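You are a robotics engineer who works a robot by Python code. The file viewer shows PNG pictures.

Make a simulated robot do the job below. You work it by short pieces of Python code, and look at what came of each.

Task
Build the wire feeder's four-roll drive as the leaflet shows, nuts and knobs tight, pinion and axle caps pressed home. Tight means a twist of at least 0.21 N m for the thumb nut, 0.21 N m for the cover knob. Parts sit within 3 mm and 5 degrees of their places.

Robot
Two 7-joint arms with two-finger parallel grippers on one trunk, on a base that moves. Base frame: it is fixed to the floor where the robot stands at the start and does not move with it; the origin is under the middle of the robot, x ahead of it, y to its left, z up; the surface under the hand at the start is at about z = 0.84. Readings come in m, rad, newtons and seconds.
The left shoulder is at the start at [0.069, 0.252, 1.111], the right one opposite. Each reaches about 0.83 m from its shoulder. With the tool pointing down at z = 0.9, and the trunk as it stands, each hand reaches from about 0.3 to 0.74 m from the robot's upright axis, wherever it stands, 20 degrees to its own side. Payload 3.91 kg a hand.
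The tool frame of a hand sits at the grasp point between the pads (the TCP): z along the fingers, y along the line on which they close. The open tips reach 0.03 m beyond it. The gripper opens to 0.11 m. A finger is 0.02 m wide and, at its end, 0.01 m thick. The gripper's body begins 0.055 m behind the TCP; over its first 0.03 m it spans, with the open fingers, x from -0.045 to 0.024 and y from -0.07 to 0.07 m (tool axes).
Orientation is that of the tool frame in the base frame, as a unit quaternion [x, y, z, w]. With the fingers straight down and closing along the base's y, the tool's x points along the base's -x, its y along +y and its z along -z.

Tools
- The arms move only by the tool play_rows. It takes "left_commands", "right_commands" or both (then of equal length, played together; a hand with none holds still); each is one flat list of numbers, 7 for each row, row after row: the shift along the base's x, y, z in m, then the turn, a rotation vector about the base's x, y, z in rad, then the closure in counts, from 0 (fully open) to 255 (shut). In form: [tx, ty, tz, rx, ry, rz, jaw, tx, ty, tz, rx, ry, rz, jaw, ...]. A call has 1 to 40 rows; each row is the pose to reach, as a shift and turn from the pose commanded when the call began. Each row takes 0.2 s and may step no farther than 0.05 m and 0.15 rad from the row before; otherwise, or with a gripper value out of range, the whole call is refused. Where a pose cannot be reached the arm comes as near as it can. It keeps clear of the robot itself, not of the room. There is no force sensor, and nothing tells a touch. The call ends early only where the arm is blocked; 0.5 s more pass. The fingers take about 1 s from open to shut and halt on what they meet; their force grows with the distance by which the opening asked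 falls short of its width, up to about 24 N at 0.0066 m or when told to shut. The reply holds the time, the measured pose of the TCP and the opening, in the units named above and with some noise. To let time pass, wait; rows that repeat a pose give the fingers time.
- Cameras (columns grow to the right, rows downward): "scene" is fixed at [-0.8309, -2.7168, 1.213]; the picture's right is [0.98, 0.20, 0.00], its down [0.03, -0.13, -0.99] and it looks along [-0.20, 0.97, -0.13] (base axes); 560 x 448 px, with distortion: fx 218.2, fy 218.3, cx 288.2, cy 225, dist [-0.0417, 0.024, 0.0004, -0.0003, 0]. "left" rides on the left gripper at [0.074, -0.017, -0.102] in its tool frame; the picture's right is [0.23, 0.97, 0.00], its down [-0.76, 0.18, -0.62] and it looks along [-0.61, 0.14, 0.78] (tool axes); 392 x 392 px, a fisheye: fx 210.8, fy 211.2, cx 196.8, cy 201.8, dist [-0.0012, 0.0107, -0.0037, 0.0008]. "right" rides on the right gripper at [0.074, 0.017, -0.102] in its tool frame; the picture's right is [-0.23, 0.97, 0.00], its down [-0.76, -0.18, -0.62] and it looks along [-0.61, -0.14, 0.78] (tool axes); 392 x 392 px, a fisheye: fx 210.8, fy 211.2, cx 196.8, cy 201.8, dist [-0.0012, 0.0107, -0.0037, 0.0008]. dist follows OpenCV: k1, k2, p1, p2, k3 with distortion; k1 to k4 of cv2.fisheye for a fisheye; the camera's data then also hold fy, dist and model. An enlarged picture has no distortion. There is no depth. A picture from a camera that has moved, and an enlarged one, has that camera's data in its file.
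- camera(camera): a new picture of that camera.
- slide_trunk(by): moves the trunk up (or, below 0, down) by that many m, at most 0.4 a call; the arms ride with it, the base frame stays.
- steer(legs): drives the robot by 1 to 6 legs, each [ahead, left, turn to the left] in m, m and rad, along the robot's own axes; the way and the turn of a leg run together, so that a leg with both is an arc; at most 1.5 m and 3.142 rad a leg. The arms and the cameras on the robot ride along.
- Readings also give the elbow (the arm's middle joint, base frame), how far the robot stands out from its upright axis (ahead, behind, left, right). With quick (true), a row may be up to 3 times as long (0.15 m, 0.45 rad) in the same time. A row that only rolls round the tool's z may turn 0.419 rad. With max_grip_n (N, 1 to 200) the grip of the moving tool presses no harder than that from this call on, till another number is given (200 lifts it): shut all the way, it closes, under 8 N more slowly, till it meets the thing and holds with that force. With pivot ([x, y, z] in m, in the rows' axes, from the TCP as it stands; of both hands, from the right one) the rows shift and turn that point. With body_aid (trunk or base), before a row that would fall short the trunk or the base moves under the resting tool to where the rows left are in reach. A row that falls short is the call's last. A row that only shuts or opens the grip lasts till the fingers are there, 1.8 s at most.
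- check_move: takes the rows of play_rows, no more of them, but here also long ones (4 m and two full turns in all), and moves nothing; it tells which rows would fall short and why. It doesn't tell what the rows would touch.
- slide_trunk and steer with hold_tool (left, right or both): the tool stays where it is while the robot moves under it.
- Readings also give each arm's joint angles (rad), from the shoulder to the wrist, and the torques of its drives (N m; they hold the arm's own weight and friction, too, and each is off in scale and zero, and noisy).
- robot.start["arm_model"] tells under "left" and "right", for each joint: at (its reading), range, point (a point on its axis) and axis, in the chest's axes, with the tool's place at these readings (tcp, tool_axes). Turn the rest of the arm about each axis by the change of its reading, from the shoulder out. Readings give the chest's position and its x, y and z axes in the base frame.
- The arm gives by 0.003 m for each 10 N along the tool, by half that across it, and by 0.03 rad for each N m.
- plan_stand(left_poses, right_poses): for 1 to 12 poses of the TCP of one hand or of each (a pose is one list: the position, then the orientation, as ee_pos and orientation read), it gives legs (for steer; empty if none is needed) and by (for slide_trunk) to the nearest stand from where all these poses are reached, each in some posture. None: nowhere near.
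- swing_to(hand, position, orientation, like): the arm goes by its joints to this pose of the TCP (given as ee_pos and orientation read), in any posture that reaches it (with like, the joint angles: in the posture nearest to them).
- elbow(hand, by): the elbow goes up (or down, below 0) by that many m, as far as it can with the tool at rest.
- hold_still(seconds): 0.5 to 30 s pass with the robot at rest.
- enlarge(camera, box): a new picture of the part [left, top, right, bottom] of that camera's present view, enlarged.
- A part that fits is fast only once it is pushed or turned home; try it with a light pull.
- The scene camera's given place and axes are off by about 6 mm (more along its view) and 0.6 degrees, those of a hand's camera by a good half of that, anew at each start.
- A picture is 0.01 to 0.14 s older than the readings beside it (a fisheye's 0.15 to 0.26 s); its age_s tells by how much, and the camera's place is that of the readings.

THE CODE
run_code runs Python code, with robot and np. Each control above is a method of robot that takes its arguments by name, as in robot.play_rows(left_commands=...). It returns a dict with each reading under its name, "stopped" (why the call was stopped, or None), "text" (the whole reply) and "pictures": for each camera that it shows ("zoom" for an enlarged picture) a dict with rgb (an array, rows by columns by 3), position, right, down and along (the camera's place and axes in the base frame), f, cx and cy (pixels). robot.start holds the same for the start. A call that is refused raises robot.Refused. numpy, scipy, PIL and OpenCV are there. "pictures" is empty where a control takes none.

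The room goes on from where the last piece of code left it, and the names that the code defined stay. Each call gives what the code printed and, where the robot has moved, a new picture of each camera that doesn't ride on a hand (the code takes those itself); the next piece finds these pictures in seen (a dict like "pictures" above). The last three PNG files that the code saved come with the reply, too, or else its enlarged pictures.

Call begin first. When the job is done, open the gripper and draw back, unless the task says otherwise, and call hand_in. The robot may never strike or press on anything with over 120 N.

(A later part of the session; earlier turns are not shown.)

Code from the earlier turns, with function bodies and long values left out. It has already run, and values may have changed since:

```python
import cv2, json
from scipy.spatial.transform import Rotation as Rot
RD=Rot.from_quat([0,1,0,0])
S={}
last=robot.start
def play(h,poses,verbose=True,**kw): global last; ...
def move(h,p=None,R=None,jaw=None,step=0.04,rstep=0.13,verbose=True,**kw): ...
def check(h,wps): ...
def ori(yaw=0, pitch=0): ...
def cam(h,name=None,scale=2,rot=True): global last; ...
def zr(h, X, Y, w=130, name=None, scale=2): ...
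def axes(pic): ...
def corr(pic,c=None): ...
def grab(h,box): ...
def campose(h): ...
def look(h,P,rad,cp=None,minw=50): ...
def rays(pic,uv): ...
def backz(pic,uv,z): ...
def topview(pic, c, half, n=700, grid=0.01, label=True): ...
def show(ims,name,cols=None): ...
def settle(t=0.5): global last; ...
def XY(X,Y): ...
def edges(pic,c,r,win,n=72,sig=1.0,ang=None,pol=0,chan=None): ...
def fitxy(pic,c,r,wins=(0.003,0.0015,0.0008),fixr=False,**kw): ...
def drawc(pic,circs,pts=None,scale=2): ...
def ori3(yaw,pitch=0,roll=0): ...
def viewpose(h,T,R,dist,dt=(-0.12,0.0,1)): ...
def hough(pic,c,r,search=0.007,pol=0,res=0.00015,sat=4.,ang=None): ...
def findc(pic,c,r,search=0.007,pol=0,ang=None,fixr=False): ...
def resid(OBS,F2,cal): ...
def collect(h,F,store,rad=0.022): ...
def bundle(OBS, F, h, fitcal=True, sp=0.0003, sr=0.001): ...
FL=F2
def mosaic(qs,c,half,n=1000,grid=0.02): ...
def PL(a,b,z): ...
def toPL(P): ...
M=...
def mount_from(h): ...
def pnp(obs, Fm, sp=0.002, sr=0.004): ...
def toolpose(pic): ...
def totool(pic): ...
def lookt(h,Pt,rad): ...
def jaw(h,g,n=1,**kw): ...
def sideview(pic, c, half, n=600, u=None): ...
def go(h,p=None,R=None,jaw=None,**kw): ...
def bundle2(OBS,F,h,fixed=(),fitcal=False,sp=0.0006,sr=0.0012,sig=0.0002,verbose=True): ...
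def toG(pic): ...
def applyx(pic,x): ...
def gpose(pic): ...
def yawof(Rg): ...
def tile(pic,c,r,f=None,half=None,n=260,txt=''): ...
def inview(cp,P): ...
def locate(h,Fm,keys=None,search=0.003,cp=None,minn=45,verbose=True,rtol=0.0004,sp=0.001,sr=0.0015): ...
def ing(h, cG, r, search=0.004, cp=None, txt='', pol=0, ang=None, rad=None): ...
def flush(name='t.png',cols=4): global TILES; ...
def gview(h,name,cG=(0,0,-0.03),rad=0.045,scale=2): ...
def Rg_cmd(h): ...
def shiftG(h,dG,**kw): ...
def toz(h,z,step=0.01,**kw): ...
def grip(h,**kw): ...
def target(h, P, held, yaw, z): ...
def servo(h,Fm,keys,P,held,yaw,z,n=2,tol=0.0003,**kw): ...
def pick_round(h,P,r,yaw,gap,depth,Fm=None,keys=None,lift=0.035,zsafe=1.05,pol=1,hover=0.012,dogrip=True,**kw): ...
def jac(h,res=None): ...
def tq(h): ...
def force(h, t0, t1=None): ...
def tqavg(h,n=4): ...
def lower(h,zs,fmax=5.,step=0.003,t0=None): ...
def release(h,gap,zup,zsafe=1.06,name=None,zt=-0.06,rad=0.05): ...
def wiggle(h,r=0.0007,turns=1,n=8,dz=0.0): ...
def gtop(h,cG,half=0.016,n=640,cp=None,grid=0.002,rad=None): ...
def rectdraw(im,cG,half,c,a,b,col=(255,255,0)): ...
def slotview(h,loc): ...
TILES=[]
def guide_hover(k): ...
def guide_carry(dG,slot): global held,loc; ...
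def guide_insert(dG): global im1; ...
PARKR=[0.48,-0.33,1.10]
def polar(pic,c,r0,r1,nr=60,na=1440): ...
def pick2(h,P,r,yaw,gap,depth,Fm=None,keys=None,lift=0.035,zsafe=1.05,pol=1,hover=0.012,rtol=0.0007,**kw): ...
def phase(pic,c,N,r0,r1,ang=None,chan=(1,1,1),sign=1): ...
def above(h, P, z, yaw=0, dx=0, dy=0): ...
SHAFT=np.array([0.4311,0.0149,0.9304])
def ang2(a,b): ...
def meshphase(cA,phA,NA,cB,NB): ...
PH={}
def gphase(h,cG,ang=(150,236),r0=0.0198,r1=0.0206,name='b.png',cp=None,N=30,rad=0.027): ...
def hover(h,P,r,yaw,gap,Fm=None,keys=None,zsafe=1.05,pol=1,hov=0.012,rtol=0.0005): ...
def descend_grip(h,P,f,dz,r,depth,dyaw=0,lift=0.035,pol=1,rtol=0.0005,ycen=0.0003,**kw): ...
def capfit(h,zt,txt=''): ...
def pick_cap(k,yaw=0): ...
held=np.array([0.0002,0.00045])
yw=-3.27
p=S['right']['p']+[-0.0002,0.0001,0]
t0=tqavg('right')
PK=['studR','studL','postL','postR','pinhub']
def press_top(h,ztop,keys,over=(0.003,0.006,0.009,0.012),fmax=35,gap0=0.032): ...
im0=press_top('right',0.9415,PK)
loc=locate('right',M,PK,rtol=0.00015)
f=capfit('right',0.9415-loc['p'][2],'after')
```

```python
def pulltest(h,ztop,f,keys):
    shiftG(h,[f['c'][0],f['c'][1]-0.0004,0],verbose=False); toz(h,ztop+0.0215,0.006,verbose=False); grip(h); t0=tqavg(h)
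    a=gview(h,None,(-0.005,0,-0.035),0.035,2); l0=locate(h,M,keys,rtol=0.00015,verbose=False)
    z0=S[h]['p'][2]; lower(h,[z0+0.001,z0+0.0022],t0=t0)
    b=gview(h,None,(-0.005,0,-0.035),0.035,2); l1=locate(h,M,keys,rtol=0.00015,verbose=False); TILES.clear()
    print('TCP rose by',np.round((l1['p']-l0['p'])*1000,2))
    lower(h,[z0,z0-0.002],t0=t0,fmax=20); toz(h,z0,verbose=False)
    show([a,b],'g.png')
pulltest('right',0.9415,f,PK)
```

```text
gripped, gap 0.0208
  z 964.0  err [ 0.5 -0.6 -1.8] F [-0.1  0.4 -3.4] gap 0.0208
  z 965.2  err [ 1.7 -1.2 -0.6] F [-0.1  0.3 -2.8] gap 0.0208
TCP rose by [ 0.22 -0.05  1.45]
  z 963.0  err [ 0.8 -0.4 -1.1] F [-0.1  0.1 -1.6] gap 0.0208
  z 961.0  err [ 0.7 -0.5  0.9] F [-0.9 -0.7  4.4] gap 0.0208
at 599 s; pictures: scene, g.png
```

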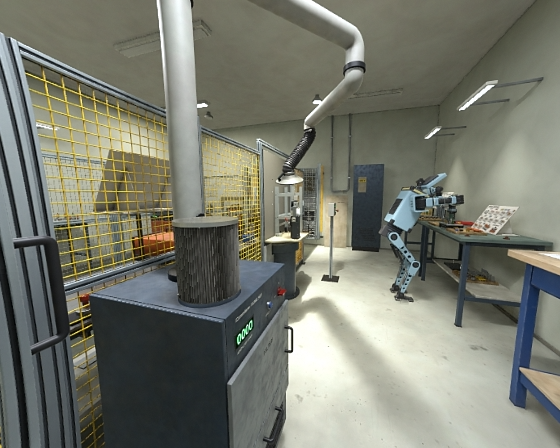

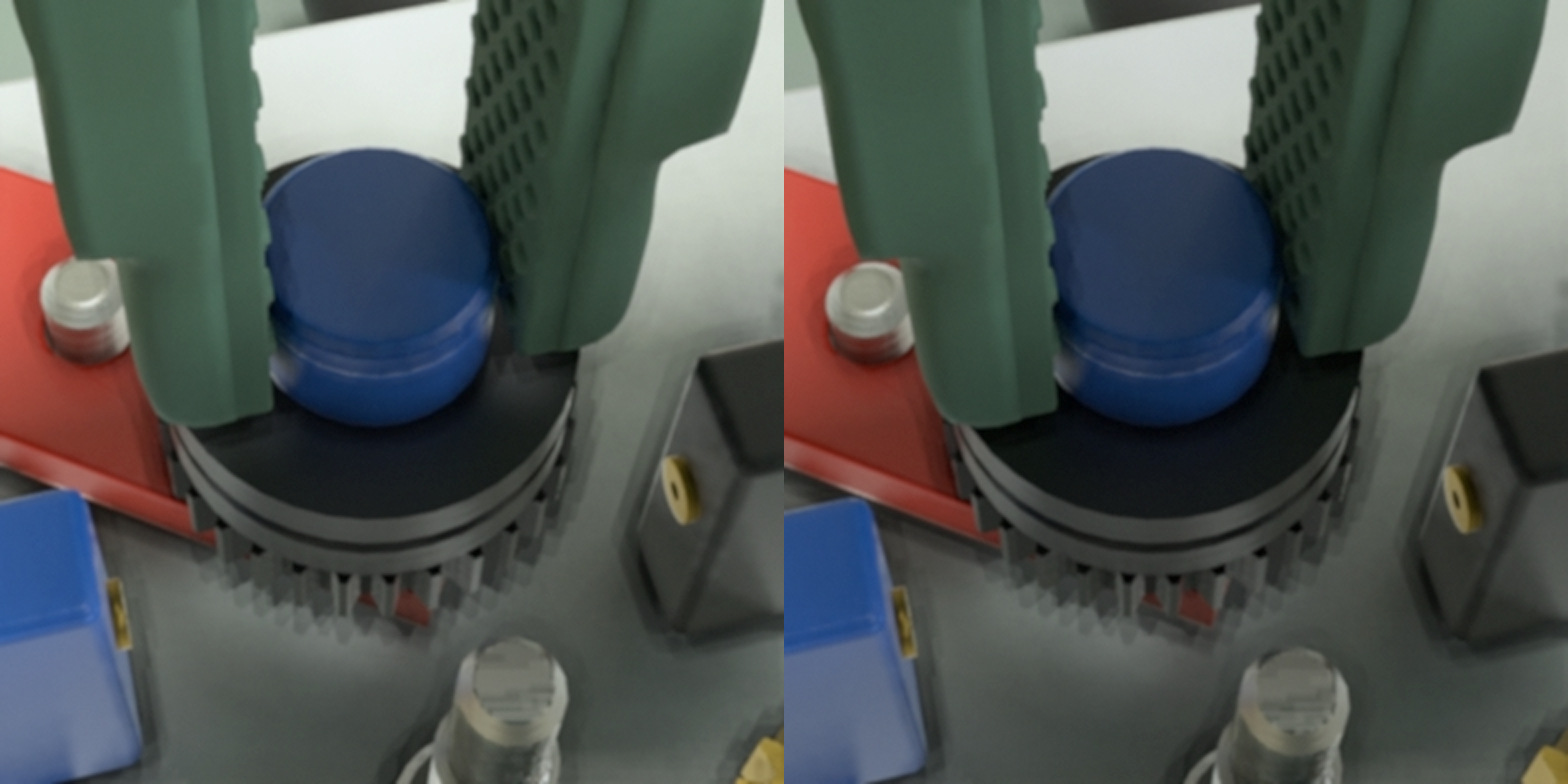

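```python
im1=release('right',0.032,0.99,1.05,zt=-0.06,rad=0.05)
go('right',[0.45,-0.2,1.05],ori(-45),verbose=False)
f=pick_cap('cap2',-90); flush('b.png')
assert 0.019<last['right_finger_gap']<0.023
held=np.array([f['c'][0]+0.0001,0.00045]); yw=-3.27
toz('right',1.05,0.04,verbose=False)
go('right',target('right',M['axR'][0],held,yw,1.05),ori(yw)); toz('right',0.982,0.02)
loc=servo('right',M,PK,M['axR'][0],held,yw,0.982,n=2,rtol=0.00015,tol=0.0005)
TILES.clear(); show([im1,gview('right',None,(0,0,-0.04),0.04,1)],'g.png')
```

```text
locate  nut1(-0.0,0.5 r4.31 n72) nut2(-0.3,0.9 r4.30 n72) cR(-0.8,1.2 r3.34 n72) 
   corr [-0.2 -0.3  0.4 -0.6 -2.   0.2] true TCP [ 384.  -309.5  919.1] yaw -89.72 tilt [ 0.28 -0.21] true-cmd [ 0.7 -0.8  0.1]
  cap hover [  0.04  -0.93 -42.75] n 70 rms 0.09 sc 0.76
  cap down [ -0.28   0.09 -21.6 ] n 68 rms 0.10 sc 0.75
gripped, gap 0.0211
  cap held [ -0.36   0.83 -21.6 ] n 46 rms 0.11 sc 0.56
right at [ 0.4867 -0.0234  1.0495] err mm [ 0.1 -0.6 -0.5] rot err deg [ 0.11 -0.    0.06] gap 0.0211
right at [ 0.4867 -0.0233  0.9825] err mm [ 0.1 -0.5  0.5] rot err deg [ 0.    0.11 -0.17] gap 0.0211
locate  studL(-1.1,0.7 r3.01 n72) postL(-1.3,1.6 r2.00 n66) postR(-1.1,-0.8 r2.00 n66) pinhub(-1.4,0.3 r5.95 n63) 
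   corr [ 1.6 -0.2 -1.3  0.2  0.4 -1.3] true TCP [486.7 -24.3 981.4] yaw -3.30 tilt [0.13 0.02] true-cmd [ 0.1 -1.5 -0.6]
   need mm [-0.12  1.5   0.64] yaw 0.03
locate  studL(0.6,-1.1 r2.97 n69) postL(0.4,-1.5 r1.96 n66) postR(0.7,-0.6 r1.97 n67) pinhub(0.7,-1.0 r5.89 n63) 
   corr [-0.6  0.9  0.5  0.7  0.9 -0.9] true TCP [487.1 -22.7 981.6] yaw -3.28 tilt [0.11 0.01] true-cmd [ 0.6 -1.3 -1.1]
   need mm [-0.48 -0.17  0.41] yaw 0.01
locate  studL(0.2,1.3 r2.98 n71) postL(-0.0,1.5 r1.98 n63) postR(0.3,0.5 r1.99 n67) pinhub(0.1,1.1 r5.93 n63) 
   corr [ 0.1 -1.2 -0.5  0.9  1.  -1.3] true TCP [487.1 -22.6 982.7] yaw -3.33 tilt [0.09 0.14] true-cmd [ 1.1 -1.1 -0.4]
   need mm [-0.51 -0.25 -0.7 ] yaw 0.06
at 621 s; pictures: scene, b.png, g.png
```

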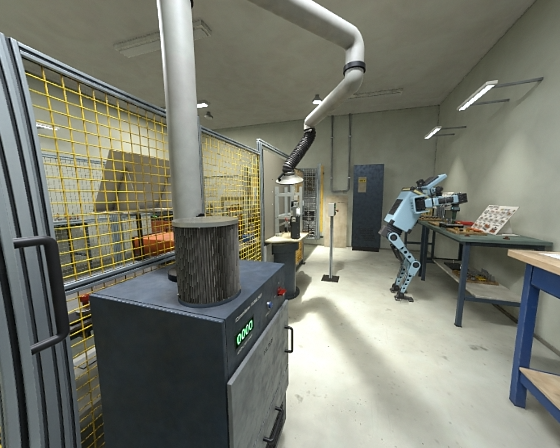

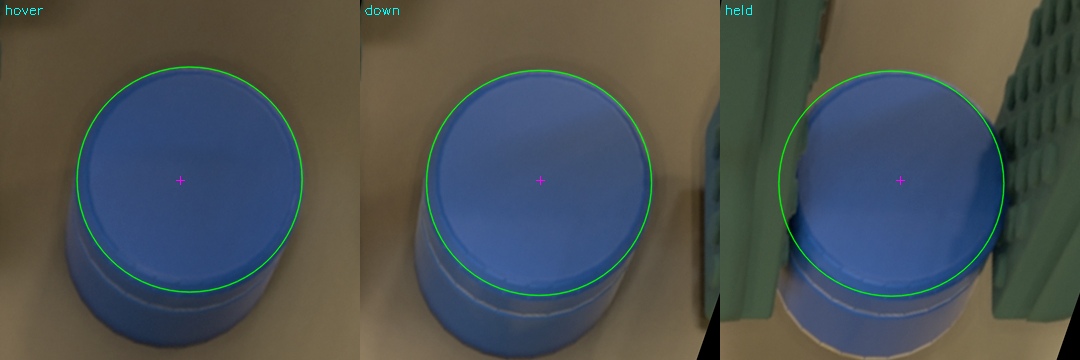

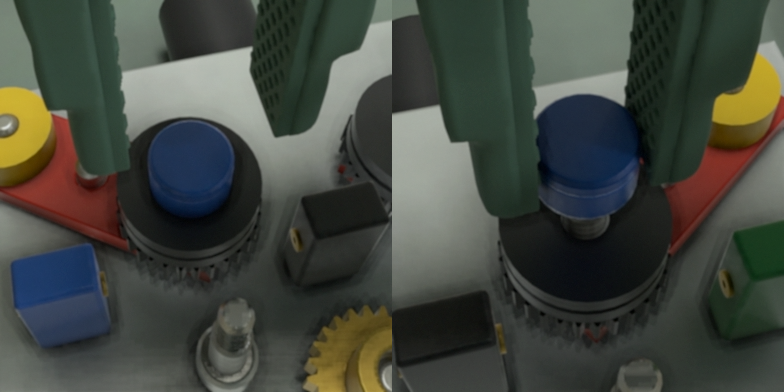

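```python
p=S['right']['p']+[0.0,-0.0001,0]; p[2]=0.975; go('right',p,step=0.004,verbose=False); t0=tqavg('right')
ok=lower('right',[0.971,0.969,0.967,0.965,0.963,0.961,0.959,0.957],t0=t0,fmax=10)
loc=locate('right',M,PK,rtol=0.00015); TILES.clear(); f=capfit('right',-0.021,'held')
assert loc['p'][2]<0.9637 and abs(f['c'][0])<0.001
toz('right',0.963,verbose=False)
im0=press_top('right',0.9415,PK)
jaw('right',0.034,2,verbose=False); settle(); loc=locate('right',M,PK,rtol=0.00015); TILES.clear()
f=capfit('right',0.9415-loc['p'][2],'after'); print(loc['p']+loc['R']@f['c']-M['axR'][0]); TILES.clear()
pulltest('right',0.9415,f,PK)
```

```text
z 971.0  err [ 0.7 -1.1  0.1] F [ 0.4 -0.  -0.5] gap 0.0211
  z 969.0  err [1.4 0.2 0.4] F [-0.  -0.9  0.9] gap 0.0211
  z 967.0  err [ 0.8 -0.9  0.1] F [0.5 0.3 0. ] gap 0.0211
  z 965.0  err [ 1.1 -0.4 -0.3] F [0.6 0.2 0.2] gap 0.0211
  z 963.0  err [ 2.  -0.9 -0.8] F [0.5 0.  0.2] gap 0.0211
  z 961.0  err [ 2.3 -0.9  1.4] F [ 0.  -1.5  5.4] gap 0.0211
  z 959.0  err [ 2.3 -0.9  3.4] F [-0.7 -1.6  8.9] gap 0.0211
  z 957.0  err [ 2.2 -0.9  5.3] F [-0.5 -1.9 12.7] gap 0.0211
  contact
locate  studL(-0.8,0.3 r3.07 n72) postR(-0.8,-0.2 r1.98 n67) pinhub(-1.0,0.1 r5.92 n62) 
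   corr [ 0.9 -0.  -0.4 -0.7 -0.7 -0.2] true TCP [486.9 -22.8 962.4] yaw -3.28 tilt [-0.03  0.14] true-cmd [ 0.9 -1.2  5.4]
  cap held [ -0.51  -0.26 -21.6 ] n 43 rms 0.11 sc 0.57
  z 973.5  err [-0.7 -1.6 -0.3] F [-0.  -0.1  0.3] gap 0.0
  z 971.5  err [-0.3 -0.1  1.2] F [0.6 0.2 2.7] gap 0.0
  z 968.5  err [-0.4  0.   4.2] F [-0.1 -1.2  9. ] gap 0.0
  z 965.5  err [-0.4  0.   7.1] F [-1.1 -2.2 15. ] gap 0.0
  z 962.5  err [-0.4  0.1 10. ] F [-1.8 -3.5 20.1] gap 0.0
  z 959.5  err [-0.5  0.2 13. ] F [-2.2 -4.7 27. ] gap 0.0
locate  studL(0.6,-0.4 r3.00 n60) postR(0.6,-1.8 r2.01 n61) pinhub(0.4,-0.7 r5.95 n63) 
   corr [-0.3  0.8 -1.1  0.3 -0.3 -0.3] true TCP [486.4 -22.2 971.7] yaw -3.44 tilt [-0.29  0.18] true-cmd [ 0.4 -0.6 12.2]
locate  studL(0.1,-0.7 r2.96 n72) postL(0.1,-1.0 r1.95 n63) postR(-0.1,-0.1 r1.96 n68) pinhub(0.1,-0.5 r5.90 n63) 
   corr [-0.1  0.4  0.5  0.3  0.2  1.3] true TCP [486.6 -23.2 986.2] yaw -3.36 tilt [0.09 0.22] true-cmd [ 0.6 -1.6 -0.3]
  cap after [  0.32   1.1  -45.26] n 61 rms 0.09 sc 0.77
[0.0005 0.0001 0.005 ]
gripped, gap 0.021
  z 964.0  err [ 0.7 -1.1 -0.1] F [ 0.8  1.2 -3.4] gap 0.021
  z 965.2  err [ 1.5 -0.1  0.3] F [ 0.1 -0.8 -3.6] gap 0.021
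TCP rose by [-0.03  0.69  1.35]
  z 963.0  err [ 0.4 -0.7  0.3] F [0.2 0.2 1.4] gap 0.021
  z 961.0  err [ 0.4 -0.7  2.2] F [ 0.1 -0.6  6.6] gap 0.021
at 656 s; pictures: scene, g.png
```

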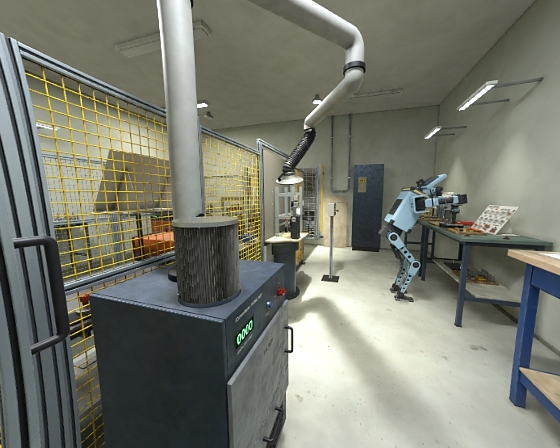

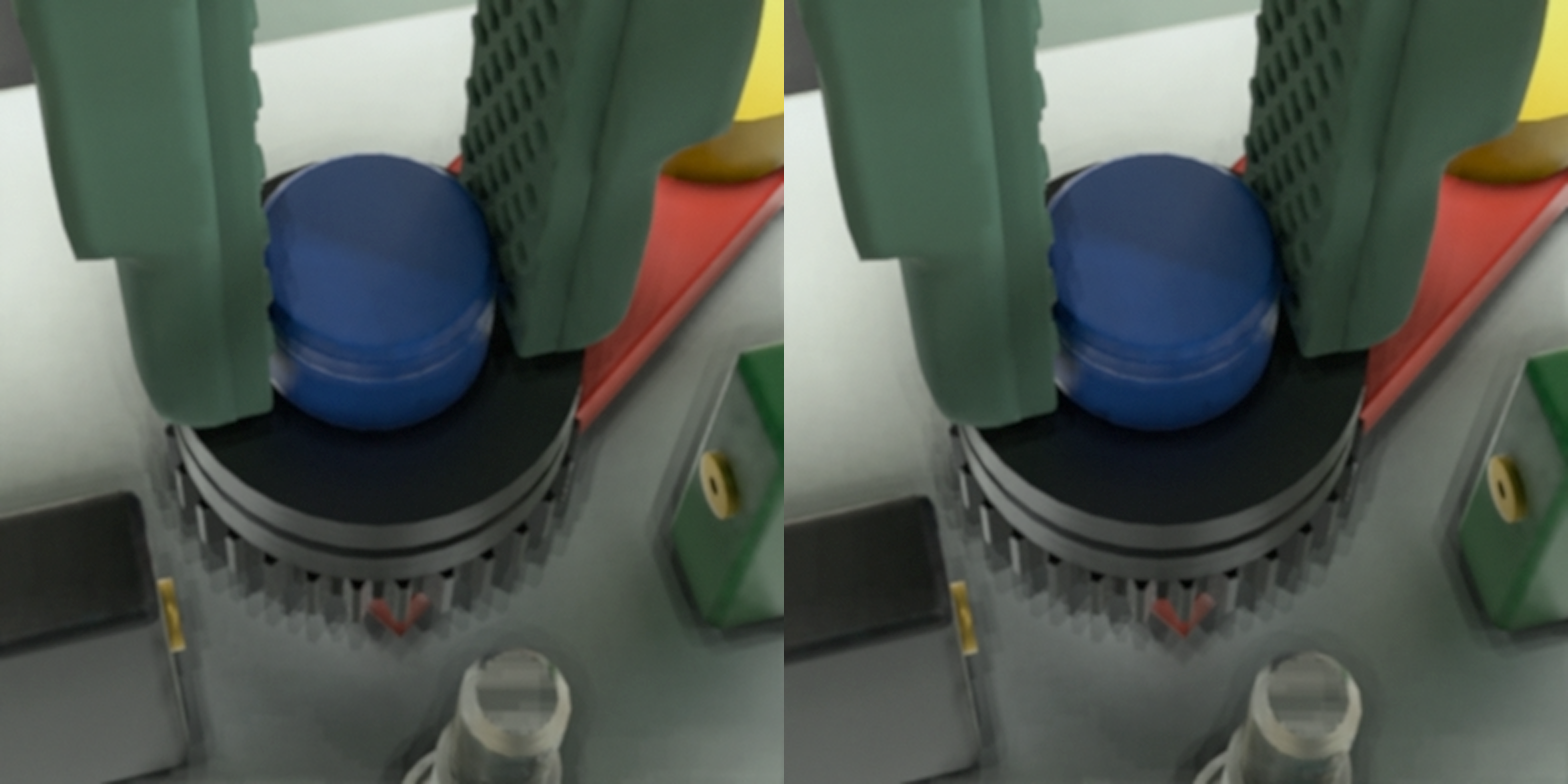

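```python
im1=release('right',0.032,0.99,1.07,zt=-0.06,rad=0.05)
go('right',[0.48,-0.20,1.09],RD,verbose=False); go('right',PARKR,RD)
M.pop('axL_',None); AX={s:np.array(M['ax'+s][0]) for s in 'LR'}
LK=['studL','studR','postL','postR','bushL','bushR','pinhub']
go('left',[0.48,0.15,1.08],RD,verbose=False)
ims=[]; pls=[]
for s in 'LR':
    go('left',above('left',M['stud'+s][0],1.02,dx=-0.02),RD,0,verbose=False); settle(0.7); cp=campose('left')
    loc=locate('left',M,LK,cp=cp,rtol=0.00015); TILES.clear()
    c=np.array([*AX[s][:2],0.9286]); q=applyx(look('left',c-[0,0,0.006],0.027,cp),loc['x'])
    f=findc(q,c,0.0196,0.002); print(s,'roll',np.round(f['c']*1000,2),f['r'],f['n'],np.round((f['c']-c)*1000,2))
    cc=f['c']-[0,0,0.012]; pl=polar(q,cc,0.015,0.027,160,2880)[:,132*8:222*8]; pl=np.ascontiguousarray(cv2.resize(np.clip(255*(pl/255.)**0.6,0,255).astype(np.uint8),None,fx=2,fy=2))
    for k in range(30):
        x=int((PH['a'+s]+k*12-132)*16); cv2.line(pl,(x,0),(x,60),(0,255,0),2); cv2.line(pl,(x,220),(x,320),(0,255,0),2)
    pls.append(pl); print(phase(q,cc,30,0.0198,0.0206,[(140,215)]))
    cc=np.array([*SHAFT[:2],0.9166]); q=applyx(look('left',cc,0.024,cp),loc['x']); print('pinion',phase(q,cc,27,0.017,0.018))
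    ims.append(topview(applyx(look('left',[*M['stud'+s][0][:2],0.9166],0.05,cp),loc['x']),np.array([*M['stud'+s][0][:2],0.9166]),0.045,700))
show(pls,'b.png',1); show(ims,'a.png')
```

```text
right at [ 0.4796 -0.3303  1.0992] err mm [-0.4 -0.3 -0.8] rot err deg [ 0.23  0.   -0.11] gap 0.0316
locate  studL(0.4,0.2 r2.99 n72) studR(0.3,0.5 r2.95 n72) bushL(0.4,-0.1 r13.92 n70) bushR(-0.2,1.3 r13.92 n71) pinhub(0.4,0.4 r5.85 n55) 
   corr [-0.5  0.7  0.9 -5.3  0.2  1.1] true TCP [ 499.    65.1 1021.6] yaw 0.17 tilt [-0.32  0.25] true-cmd [-0.6  1.4  1.6]
L roll [490.14  46.07 928.6 ] 0.01966021683314127 67 [0.08 0.25 0.  ]
(np.float64(5.851215058946854), np.float64(4.701542766189765))
pinion (np.float64(2.256419083209584), np.float64(78.14445846722161))
locate  studL(-0.2,-0.1 r3.09 n53) studR(-0.3,0.3 r2.96 n72) postL(-0.5,-1.0 r1.95 n71) postR(-0.2,0.9 r1.97 n72) bushL(-0.7,-0.5 r13.86 n48) bushR(-1.1,1.5 r13.86 n64) pinhub(-0.3,-0.0 r5.85 n55) 
   corr [ 0.1  0.6  1.9 -5.3 -0.2 -1.2] true TCP [ 494.7   -3.7 1021.9] yaw 0.14 tilt [-0.24  0.2 ] true-cmd [-1.   0.6  1.9]
R roll [486.25 -21.87 928.6 ] 0.01974822503141314 69 [-0.11  0.5   0.  ]
(np.float64(8.24288380114312), np.float64(14.76908319065332))
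pinion (np.float64(1.8851100407470582), np.float64(50.055624408249344))
at 667 s; pictures: scene, b.png, a.png
```

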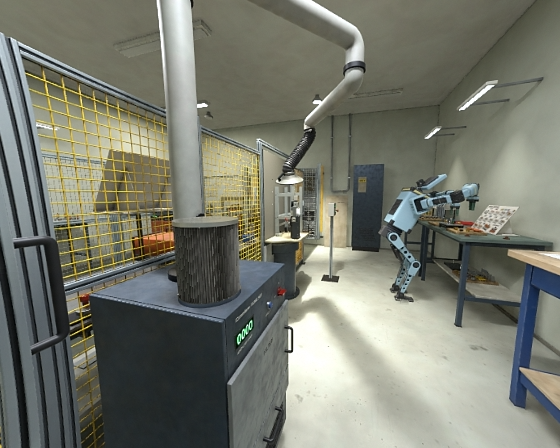

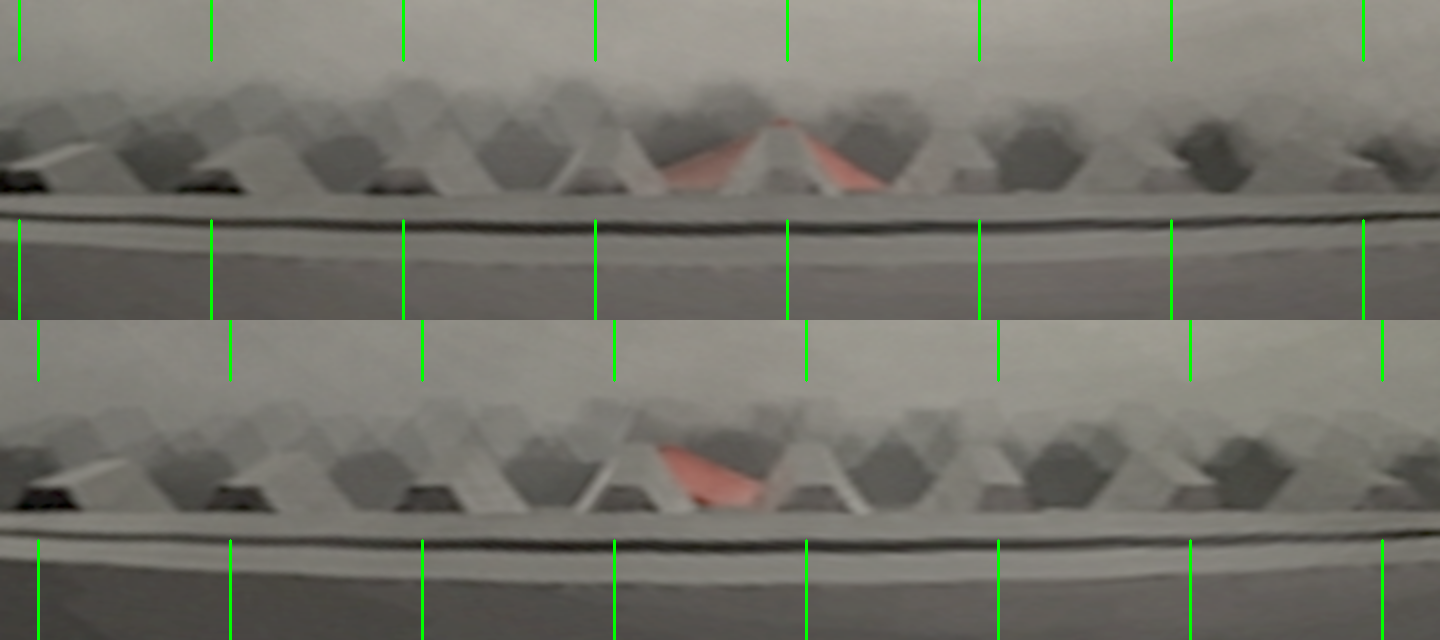

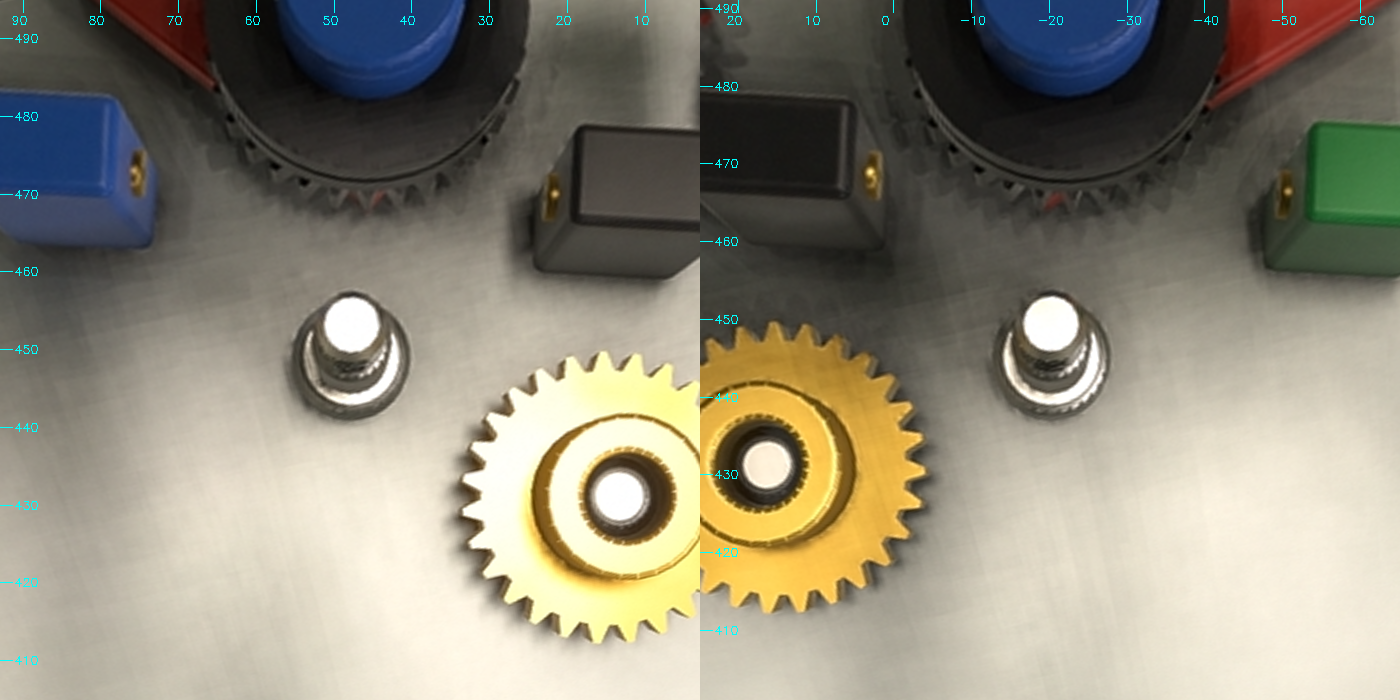

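```python
go('left',[0.50,0.06,1.06],RD,verbose=False)
f,dz=hover('left',FL['g2'][0],0.00535,0,0.033,FL,['ring1','ring2','g1'])
ph,_=gphase('left',f['c']-[0,0,0.012],r0=0.0193,r1=0.0203); flush(); gview('left','g.png',(0,0,-0.05),0.04,1);
```

```text
locate  ring1(-0.6,0.4 r9.84 n72) g1(-0.7,0.5 r5.34 n71) 
   corr [ 0.6 -0.5  0.1 -0.   0.1 -0.7] true TCP [553.3 236.2 925.8] yaw 0.11 tilt [-0.34 -0.07] true-cmd [-0.4  0.8  0.6]
  inG hover [ -0.12  -0.83 -42.6 ] r 5.19 n 60 rms 0.10 sc 0.48
  G phase 11.20 amp 64.7
at 671 s; pictures: scene, b.png, t.png, g.png
```

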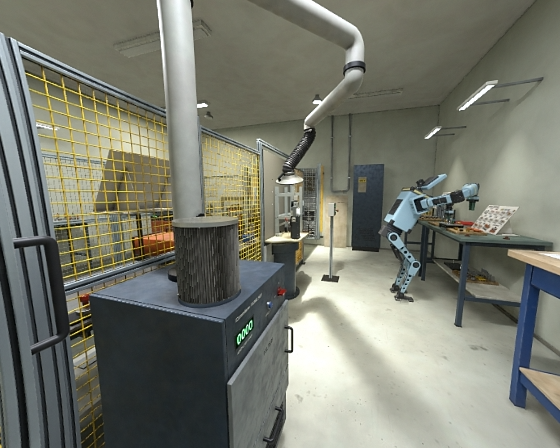

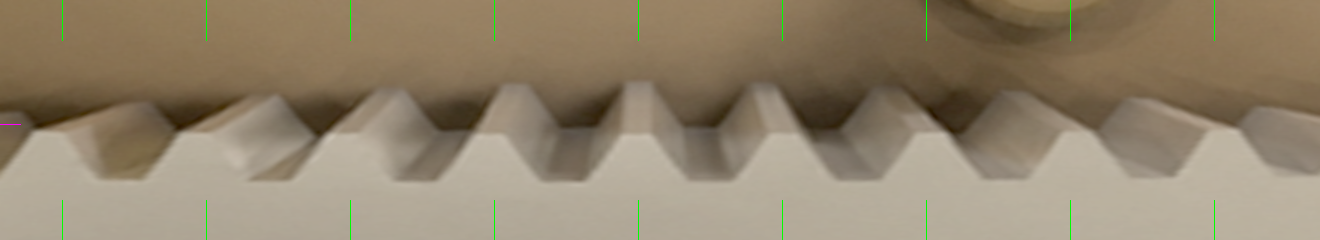

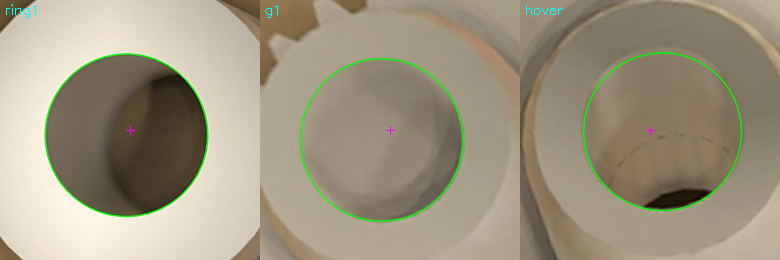

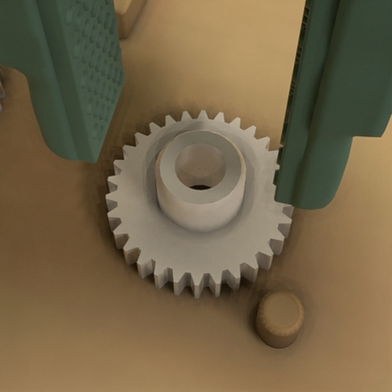

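```python
f['c'][0]+=0.0002
f=descend_grip('left',FL['g2'][0],f,dz,0.00535,0.009,dyaw=-2.7,pol=0)
ph,_=gphase('left',f['c']-[0,0,0.012],r0=0.0193,r1=0.0203); phG=ph
held=f['c'][:2]; yw=(PH['wL']-phG+3.27+6)%12-6-3.27; print('yaw',yw); assert abs(yw+3.27)<2
toz('left',1.06,0.04,verbose=False)
go('left',target('left',M['studL'][0],held,yw,1.06),ori(yw)); toz('left',0.99,0.02)
loc=servo('left',M,['studR','postL','postR','pinhub','bushL','bushR'],M['studL'][0],held,yw,0.99,n=2,rtol=0.00015,tol=0.0005)
flush(cols=8); gview('left','g.png',(0,0,-0.05),0.055);
```

```text
inG down [  0.52   0.29 -21.  ] r 5.39 n 60 rms 0.03 sc 0.58
gripped, gap 0.0178
  inG held [  0.57   0.39 -21.  ] r 5.40 n 65 rms 0.02 sc 0.67
  G phase 2.19 amp 38.2
yaw -3.5374997097557324
left at [0.4475 0.048  1.0594] err mm [-1.9  0.4 -0.6] rot err deg [ 0.1  -0.35  0.1 ] gap 0.0178
left at [0.4484 0.0479 0.9884] err mm [-1.   0.3 -1.6] rot err deg [-0.01 -0.34  0.1 ] gap 0.0178
locate  studR(0.1,0.1 r2.98 n72) postL(0.1,0.6 r1.98 n62) postR(0.1,-0.3 r1.99 n65) bushR(-0.1,0.6 r14.04 n72) 
   corr [-0.1  0.3 -0.7 -2.7 -2.6 -2.1] true TCP [449.2  48.2 990.5] yaw -3.55 tilt [-0.48 -0.  ] true-cmd [-0.2  0.6  0.5]
   need mm [ 0.17 -0.61 -0.54] yaw 0.01
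locate  studR(0.1,0.1 r2.97 n72) postL(0.1,0.5 r1.98 n61) postR(0.0,-0.2 r1.98 n66) bushR(-0.1,0.6 r14.01 n71) 
   corr [-0.1  0.3 -0.6 -2.9 -2.5 -2.2] true TCP [449.2  48.3 990.6] yaw -3.55 tilt [-0.48  0.  ] true-cmd [-0.3  1.3  1.2]
   need mm [ 0.11 -0.65 -0.63] yaw 0.01
locate  studR(-1.0,-0.4 r2.95 n72) postL(-1.1,-1.1 r1.96 n64) postR(-1.1,0.2 r1.95 n65) bushR(-1.8,0.6 r13.87 n72) 
   corr [ 0.4  1.6  0.4 -4.5 -3.1 -2.9] true TCP [449.4  47.2 989.6] yaw -3.53 tilt [-0.5  -0.04] true-cmd [-0.3  0.8  0.8]
   need mm [-0.02  0.42  0.4 ] yaw -0.01
at 683 s; pictures: scene, b.png, g.png
```

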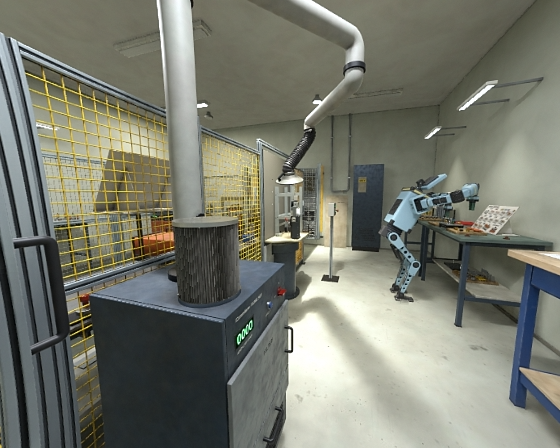

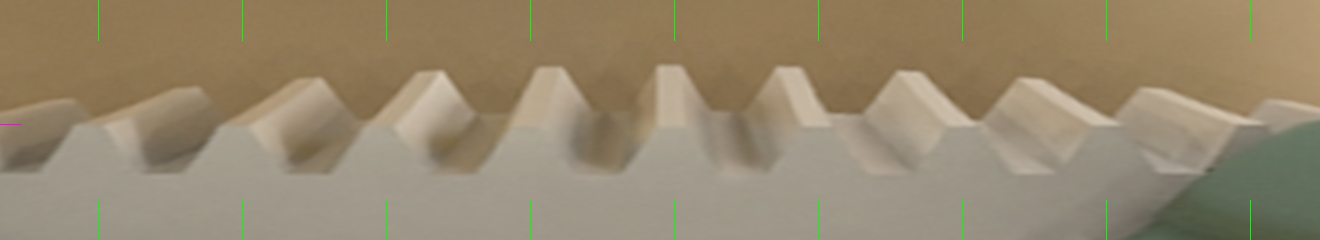

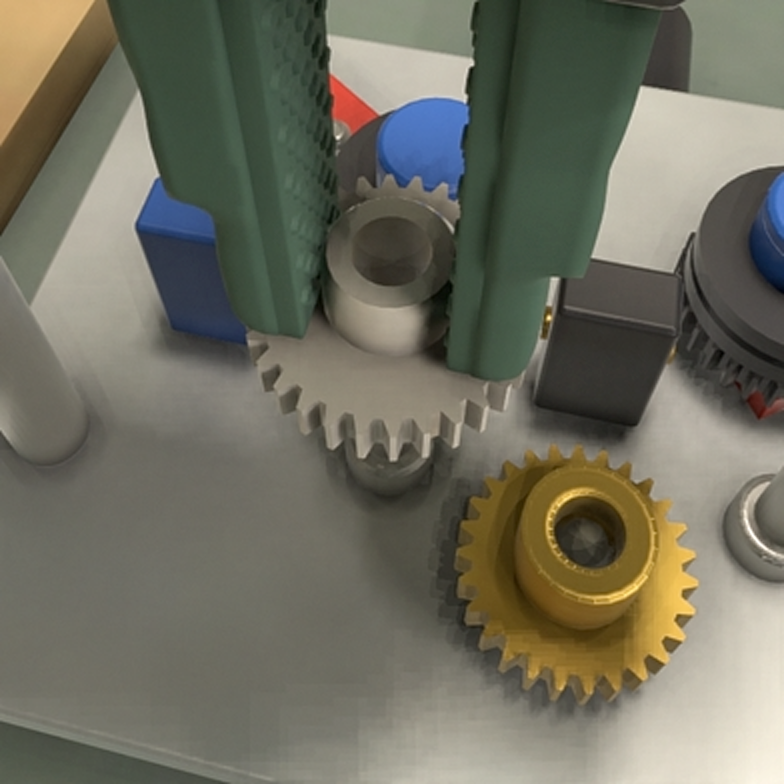

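```python
p=S['left']['p']+[-0.0003,0.0002,0]; p[2]=0.987; go('left',p,Rot.from_euler('z',0.25,degrees=True)*S['left']['R'],verbose=False); t0=tqavg('left')
ok=lower('left',[0.983,0.978,0.972,0.969,0.967,0.964,0.960,0.957,0.955,0.952,0.950,0.949,0.948,0.947],t0=t0,fmax=4)
loc=locate('left',M,['studR','postL','postR','pinhub'],rtol=0.00015); TILES.clear(); gview('left','g.png',(0,0,-0.035),0.05);
```

```text
z 983.0  err [-0.   0.7  0.2] F [0.1 0.2 0.5] gap 0.0178
  z 978.0  err [-0.2  1.9  0.1] F [ 0.5 -0.5  0.5] gap 0.0178
  z 972.0  err [-1.4  1.   0. ] F [-0.1  0.2  0.6] gap 0.0178
  z 969.0  err [-0.9  1.9  0.7] F [0.  1.2 0.4] gap 0.0178
  z 967.0  err [-0.3  1.3  0.6] F [ 0.3  0.3 -0.1] gap 0.0178
  z 964.0  err [-0.7  1.  -0.3] F [ 1.3 -0.2  0.5] gap 0.0178
  z 960.0  err [-0.6 -0.3  0. ] F [0.5 0.  0.4] gap 0.0178
  z 957.0  err [0.2 1.3 0.5] F [0.9 0.  0.3] gap 0.0178
  z 955.0  err [-0.2  0.7  1.2] F [-0.8  1.3  1.7] gap 0.0178
  z 952.0  err [-0.4  0.5  0.4] F [0.3 0.3 0.3] gap 0.0178
  z 950.0  err [0.2 1.4 0.2] F [0.2 0.7 0.4] gap 0.0178
  z 949.0  err [-0.1  0.9  0.3] F [0.2 0.7 0.4] gap 0.0178
  z 948.0  err [-0.3  1.7  0.7] F [0.5 0.1 0.3] gap 0.0178
  z 947.0  err [-0.2  1.6  1.4] F [ 0.9 -0.6  2. ] gap 0.0178
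locate  studR(0.8,-0.4 r3.01 n60) 
   corr [-0.4  0.1 -0.5  0.1  0.2 -0. ] true TCP [448.9  47.6 949.2] yaw -3.35 tilt [-0.36 -0.17] true-cmd [-0.4  1.   2.2]
at 700 s; pictures: scene, g.png
```

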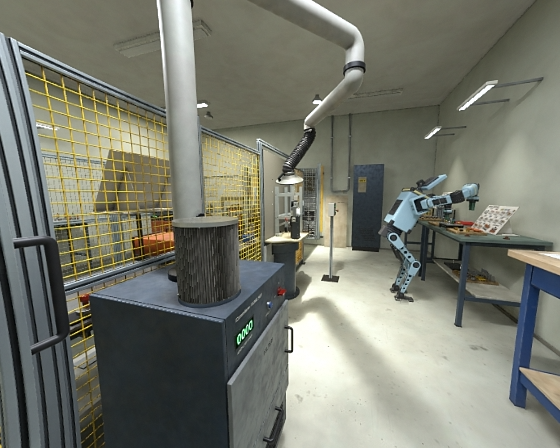

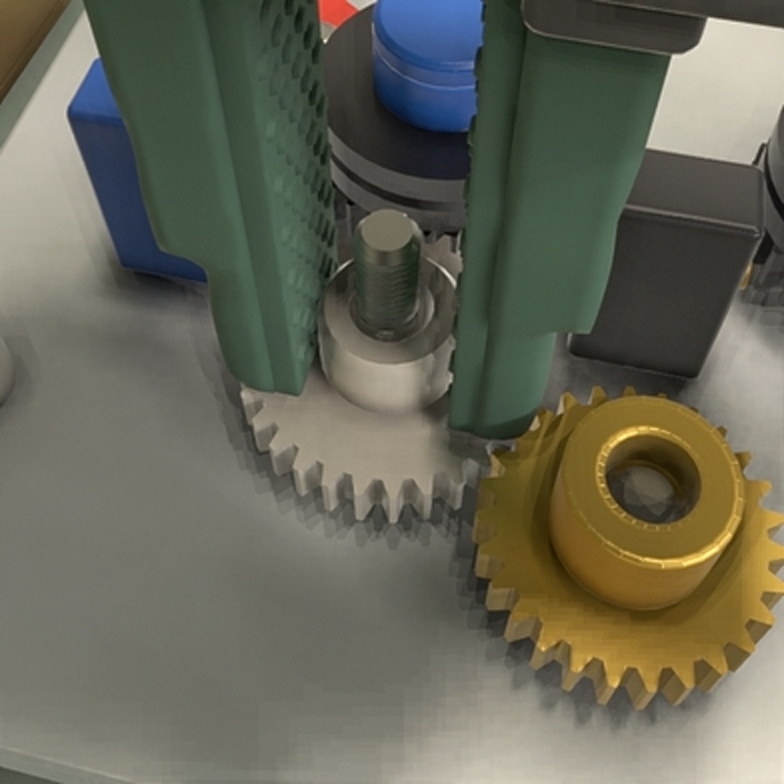

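```python
lower('left',[0.946],t0=t0,fmax=8); toz('left',0.948,verbose=False)
im1=release('left',0.026,0.995,1.06,zt=-0.075,rad=0.05)
f,dz=hover('left',FL['g1'][0],0.00535,0,0.033,FL,['ring1','ring2'],pol=0)
ph,_=gphase('left',f['c']-[0,0,0.012],r0=0.0193,r1=0.0203); flush(); show([cv2.resize(im1,None,fx=2,fy=2,interpolation=cv2.INTER_CUBIC)],'g.png')
```

```text
z 946.0  err [-0.4  1.7  2.4] F [2.9 0.6 6.2] gap 0.0178
locate  ring1(-1.6,0.5 r9.72 n72) ring2(-1.0,-0.6 r9.73 n68) 
   corr [ 1.4 -0.7  1.8  0.  -0.2 -0.1] true TCP [565.  311.  925.1] yaw -0.19 tilt [-0.4  0. ] true-cmd [-0.7  1.  -0. ]
  inG hover [  0.41  -0.98 -41.97] r 5.37 n 57 rms 0.04 sc 0.51
  G phase 11.33 amp 64.8
at 709 s; pictures: scene, b.png, t.png, g.png
```

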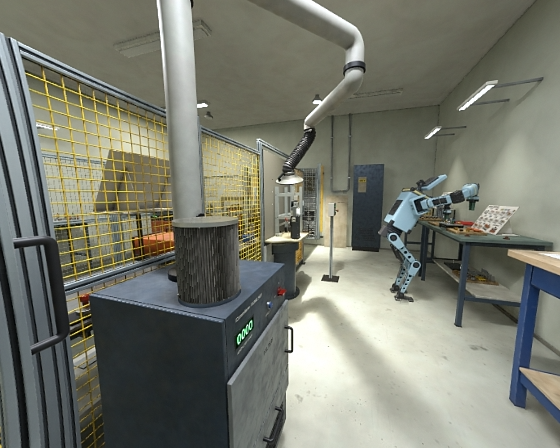

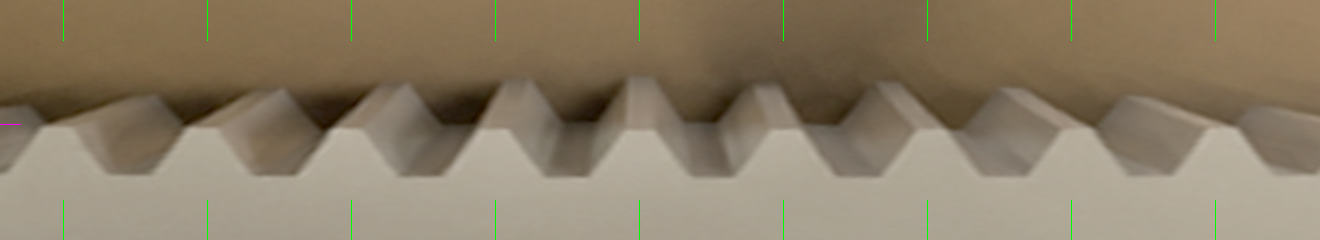

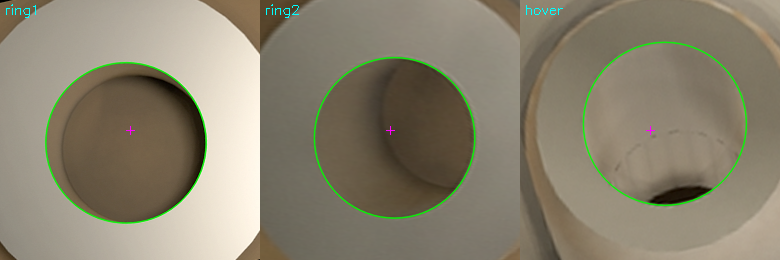

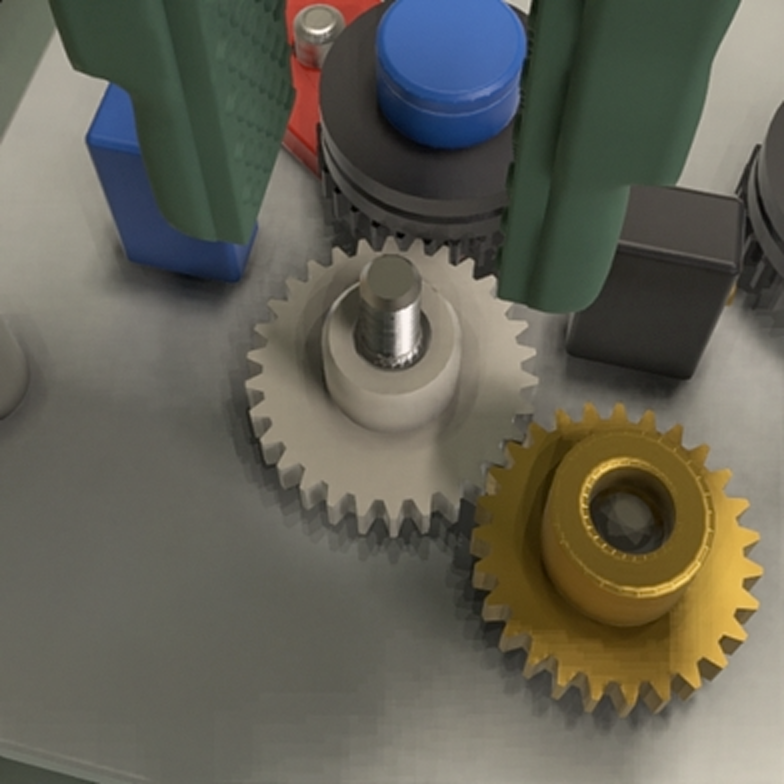

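```python
f=descend_grip('left',FL['g1'][0],f,dz,0.00535,0.009,dyaw=-0.8,pol=0)
ph,_=gphase('left',f['c']-[0,0,0.012],r0=0.0193,r1=0.0203); phG=ph-0.25
held=f['c'][:2]; yw=(8.85-phG+3.27+6)%12-6-3.27; print('yaw',yw); assert abs(yw+3.27)<2
toz('left',1.06,0.04,verbose=False)
go('left',target('left',M['studR'][0],held,yw,1.06),ori(yw)); toz('left',0.99,0.02)
loc=servo('left',M,['studL','postL','postR','pinhub'],M['studR'][0],held,yw,0.99,n=2,rtol=0.00015,tol=0.0005)
TILES.clear(); gview('left','g.png',(0,0,-0.05),0.055);
```

```text
inG down [ -0.28  -0.07 -21.  ] r 5.35 n 56 rms 0.03 sc 0.51
gripped, gap 0.0181
  inG held [ -0.35   0.17 -21.  ] r 5.34 n 48 rms 0.06 sc 0.42
  G phase 11.79 amp 44.3
yaw -2.6868966237956724
left at [ 0.4454 -0.0214  1.0595] err mm [-1.  -1.1 -0.5] rot err deg [-0.01 -0.57  0.17] gap 0.0181
left at [ 0.445  -0.0187  0.9895] err mm [-1.4  1.6 -0.5] rot err deg [-0.13 -0.57  0.17] gap 0.0181
locate  studL(-0.2,0.5 r2.97 n54) postL(-0.5,-0.0 r1.98 n64) postR(-0.2,0.9 r1.99 n65) 
   corr [ 0.2 -0.8  0.5  1.2  1.  -0.7] true TCP [446.  -19.8 990.7] yaw -2.59 tilt [-0.59 -0.1 ] true-cmd [-0.4  0.5  0.7]
   need mm [ 0.36 -0.48 -0.66] yaw -0.1
locate  studL(-0.2,0.4 r2.98 n53) postL(-0.5,-0.1 r1.99 n64) postR(-0.2,0.8 r1.99 n66) 
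   corr [ 0.1 -0.7  0.4  1.   0.9 -0.6] true TCP [446.  -19.8 990.7] yaw -2.59 tilt [-0.6  -0.09] true-cmd [-0.7  0.9  1.4]
   need mm [ 0.38 -0.47 -0.73] yaw -0.1
locate  studL(-1.3,-0.2 r2.96 n54) postL(-1.6,-1.0 r1.95 n62) postR(-1.1,0.5 r1.97 n66) 
   corr [ 0.8 -0.3  0.7  1.5  0.3 -1.4] true TCP [447.3 -20.6 989.6] yaw -3.09 tilt [-0.54 -0.07] true-cmd [0.1 0.7 1. ]
   need mm [-0.85  0.29  0.38] yaw 0.41
at 722 s; pictures: scene, b.png, g.png
```

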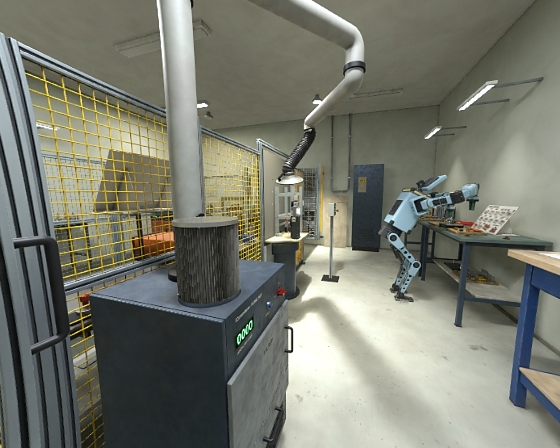

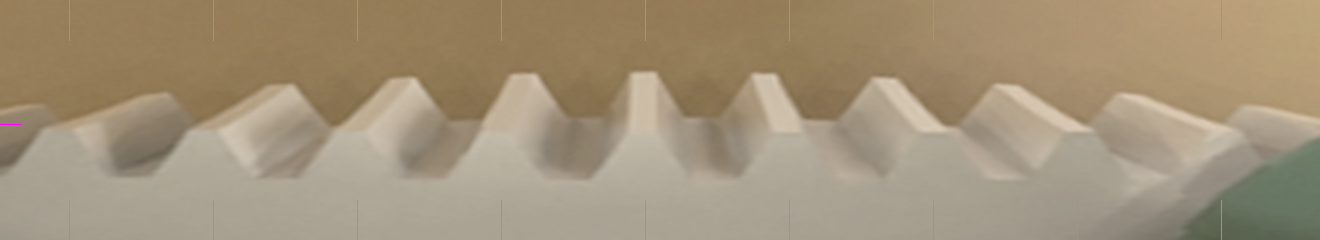

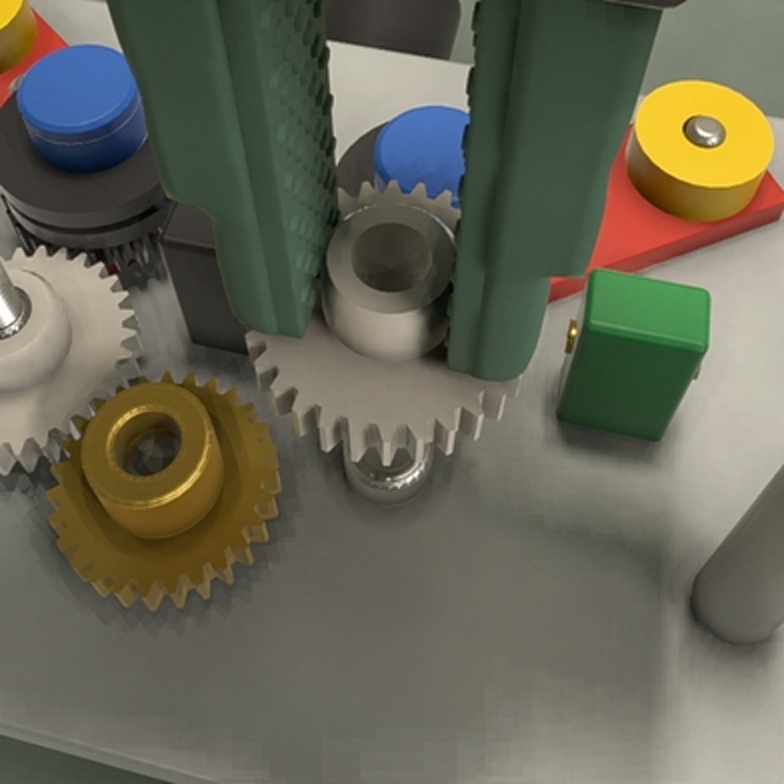

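```python
p=S['left']['p']+[-0.0011,0.0,0]; p[2]=0.987; go('left',p,Rot.from_euler('z',0.15,degrees=True)*S['left']['R'],verbose=False); t0=tqavg('left')
ok=lower('left',[0.983,0.978,0.972,0.969,0.967,0.964,0.960,0.957,0.955,0.952,0.950,0.949,0.948,0.947,0.946],t0=t0,fmax=4)
loc=locate('left',M,['studL','postL','postR','pinhub'],rtol=0.00015); TILES.clear(); gview('left','g.png',(0,0,-0.035),0.05);
```

```text
z 983.0  err [-1.   0.9  0.6] F [ 0.2 -0.3  0.7] gap 0.0181
  z 978.0  err [-0.6  1.2  0.1] F [ 0.  -1.2  1. ] gap 0.0181
  z 972.0  err [-0.7  2.   1.9] F [0.7 0.8 0.2] gap 0.0181
  z 969.0  err [-0.1  1.6  0.4] F [0.3 0.3 0.9] gap 0.0181
  z 967.0  err [-0.5  0.1 -0.4] F [0.4 0.3 1.4] gap 0.0181
  z 964.0  err [ 0.6  0.6 -0.5] F [-0.5 -0.1  1.3] gap 0.0181
  z 960.0  err [-0.4  0.6  0.8] F [ 0.5 -0.   0.2] gap 0.0181
  z 957.0  err [-1.1  1.   0.2] F [ 0.2 -0.   0.4] gap 0.0181
  z 955.0  err [-0.   0.8 -0.5] F [0.1 0.4 1.3] gap 0.0181
  z 952.0  err [-1.4  1.4  0.4] F [ 0.8 -0.1  0.8] gap 0.0181
  z 950.0  err [-1.1  0.6 -0.2] F [1.5 0.2 0.5] gap 0.0181
  z 949.0  err [-0.5  0.5  0.4] F [1.3 0.1 1.1] gap 0.0181
  z 948.0  err [-0.6  0.5  1.4] F [ 0.3 -0.1  3.8] gap 0.0181
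  z 947.0  err [-0.6  0.5  2.4] F [0.4 0.5 5.9] gap 0.0181
  contact
locate  studL(1.2,-0.0 r2.97 n57) postR(1.1,0.0 r1.98 n69) 
   corr [-1.1  0.   0.1 -0.3  0.3  0.6] true TCP [445.8 -20.5 949.7] yaw -3.05 tilt [-0.77  0.01] true-cmd [-0.3  0.7  2.7]
at 739 s; pictures: scene, g.png
```

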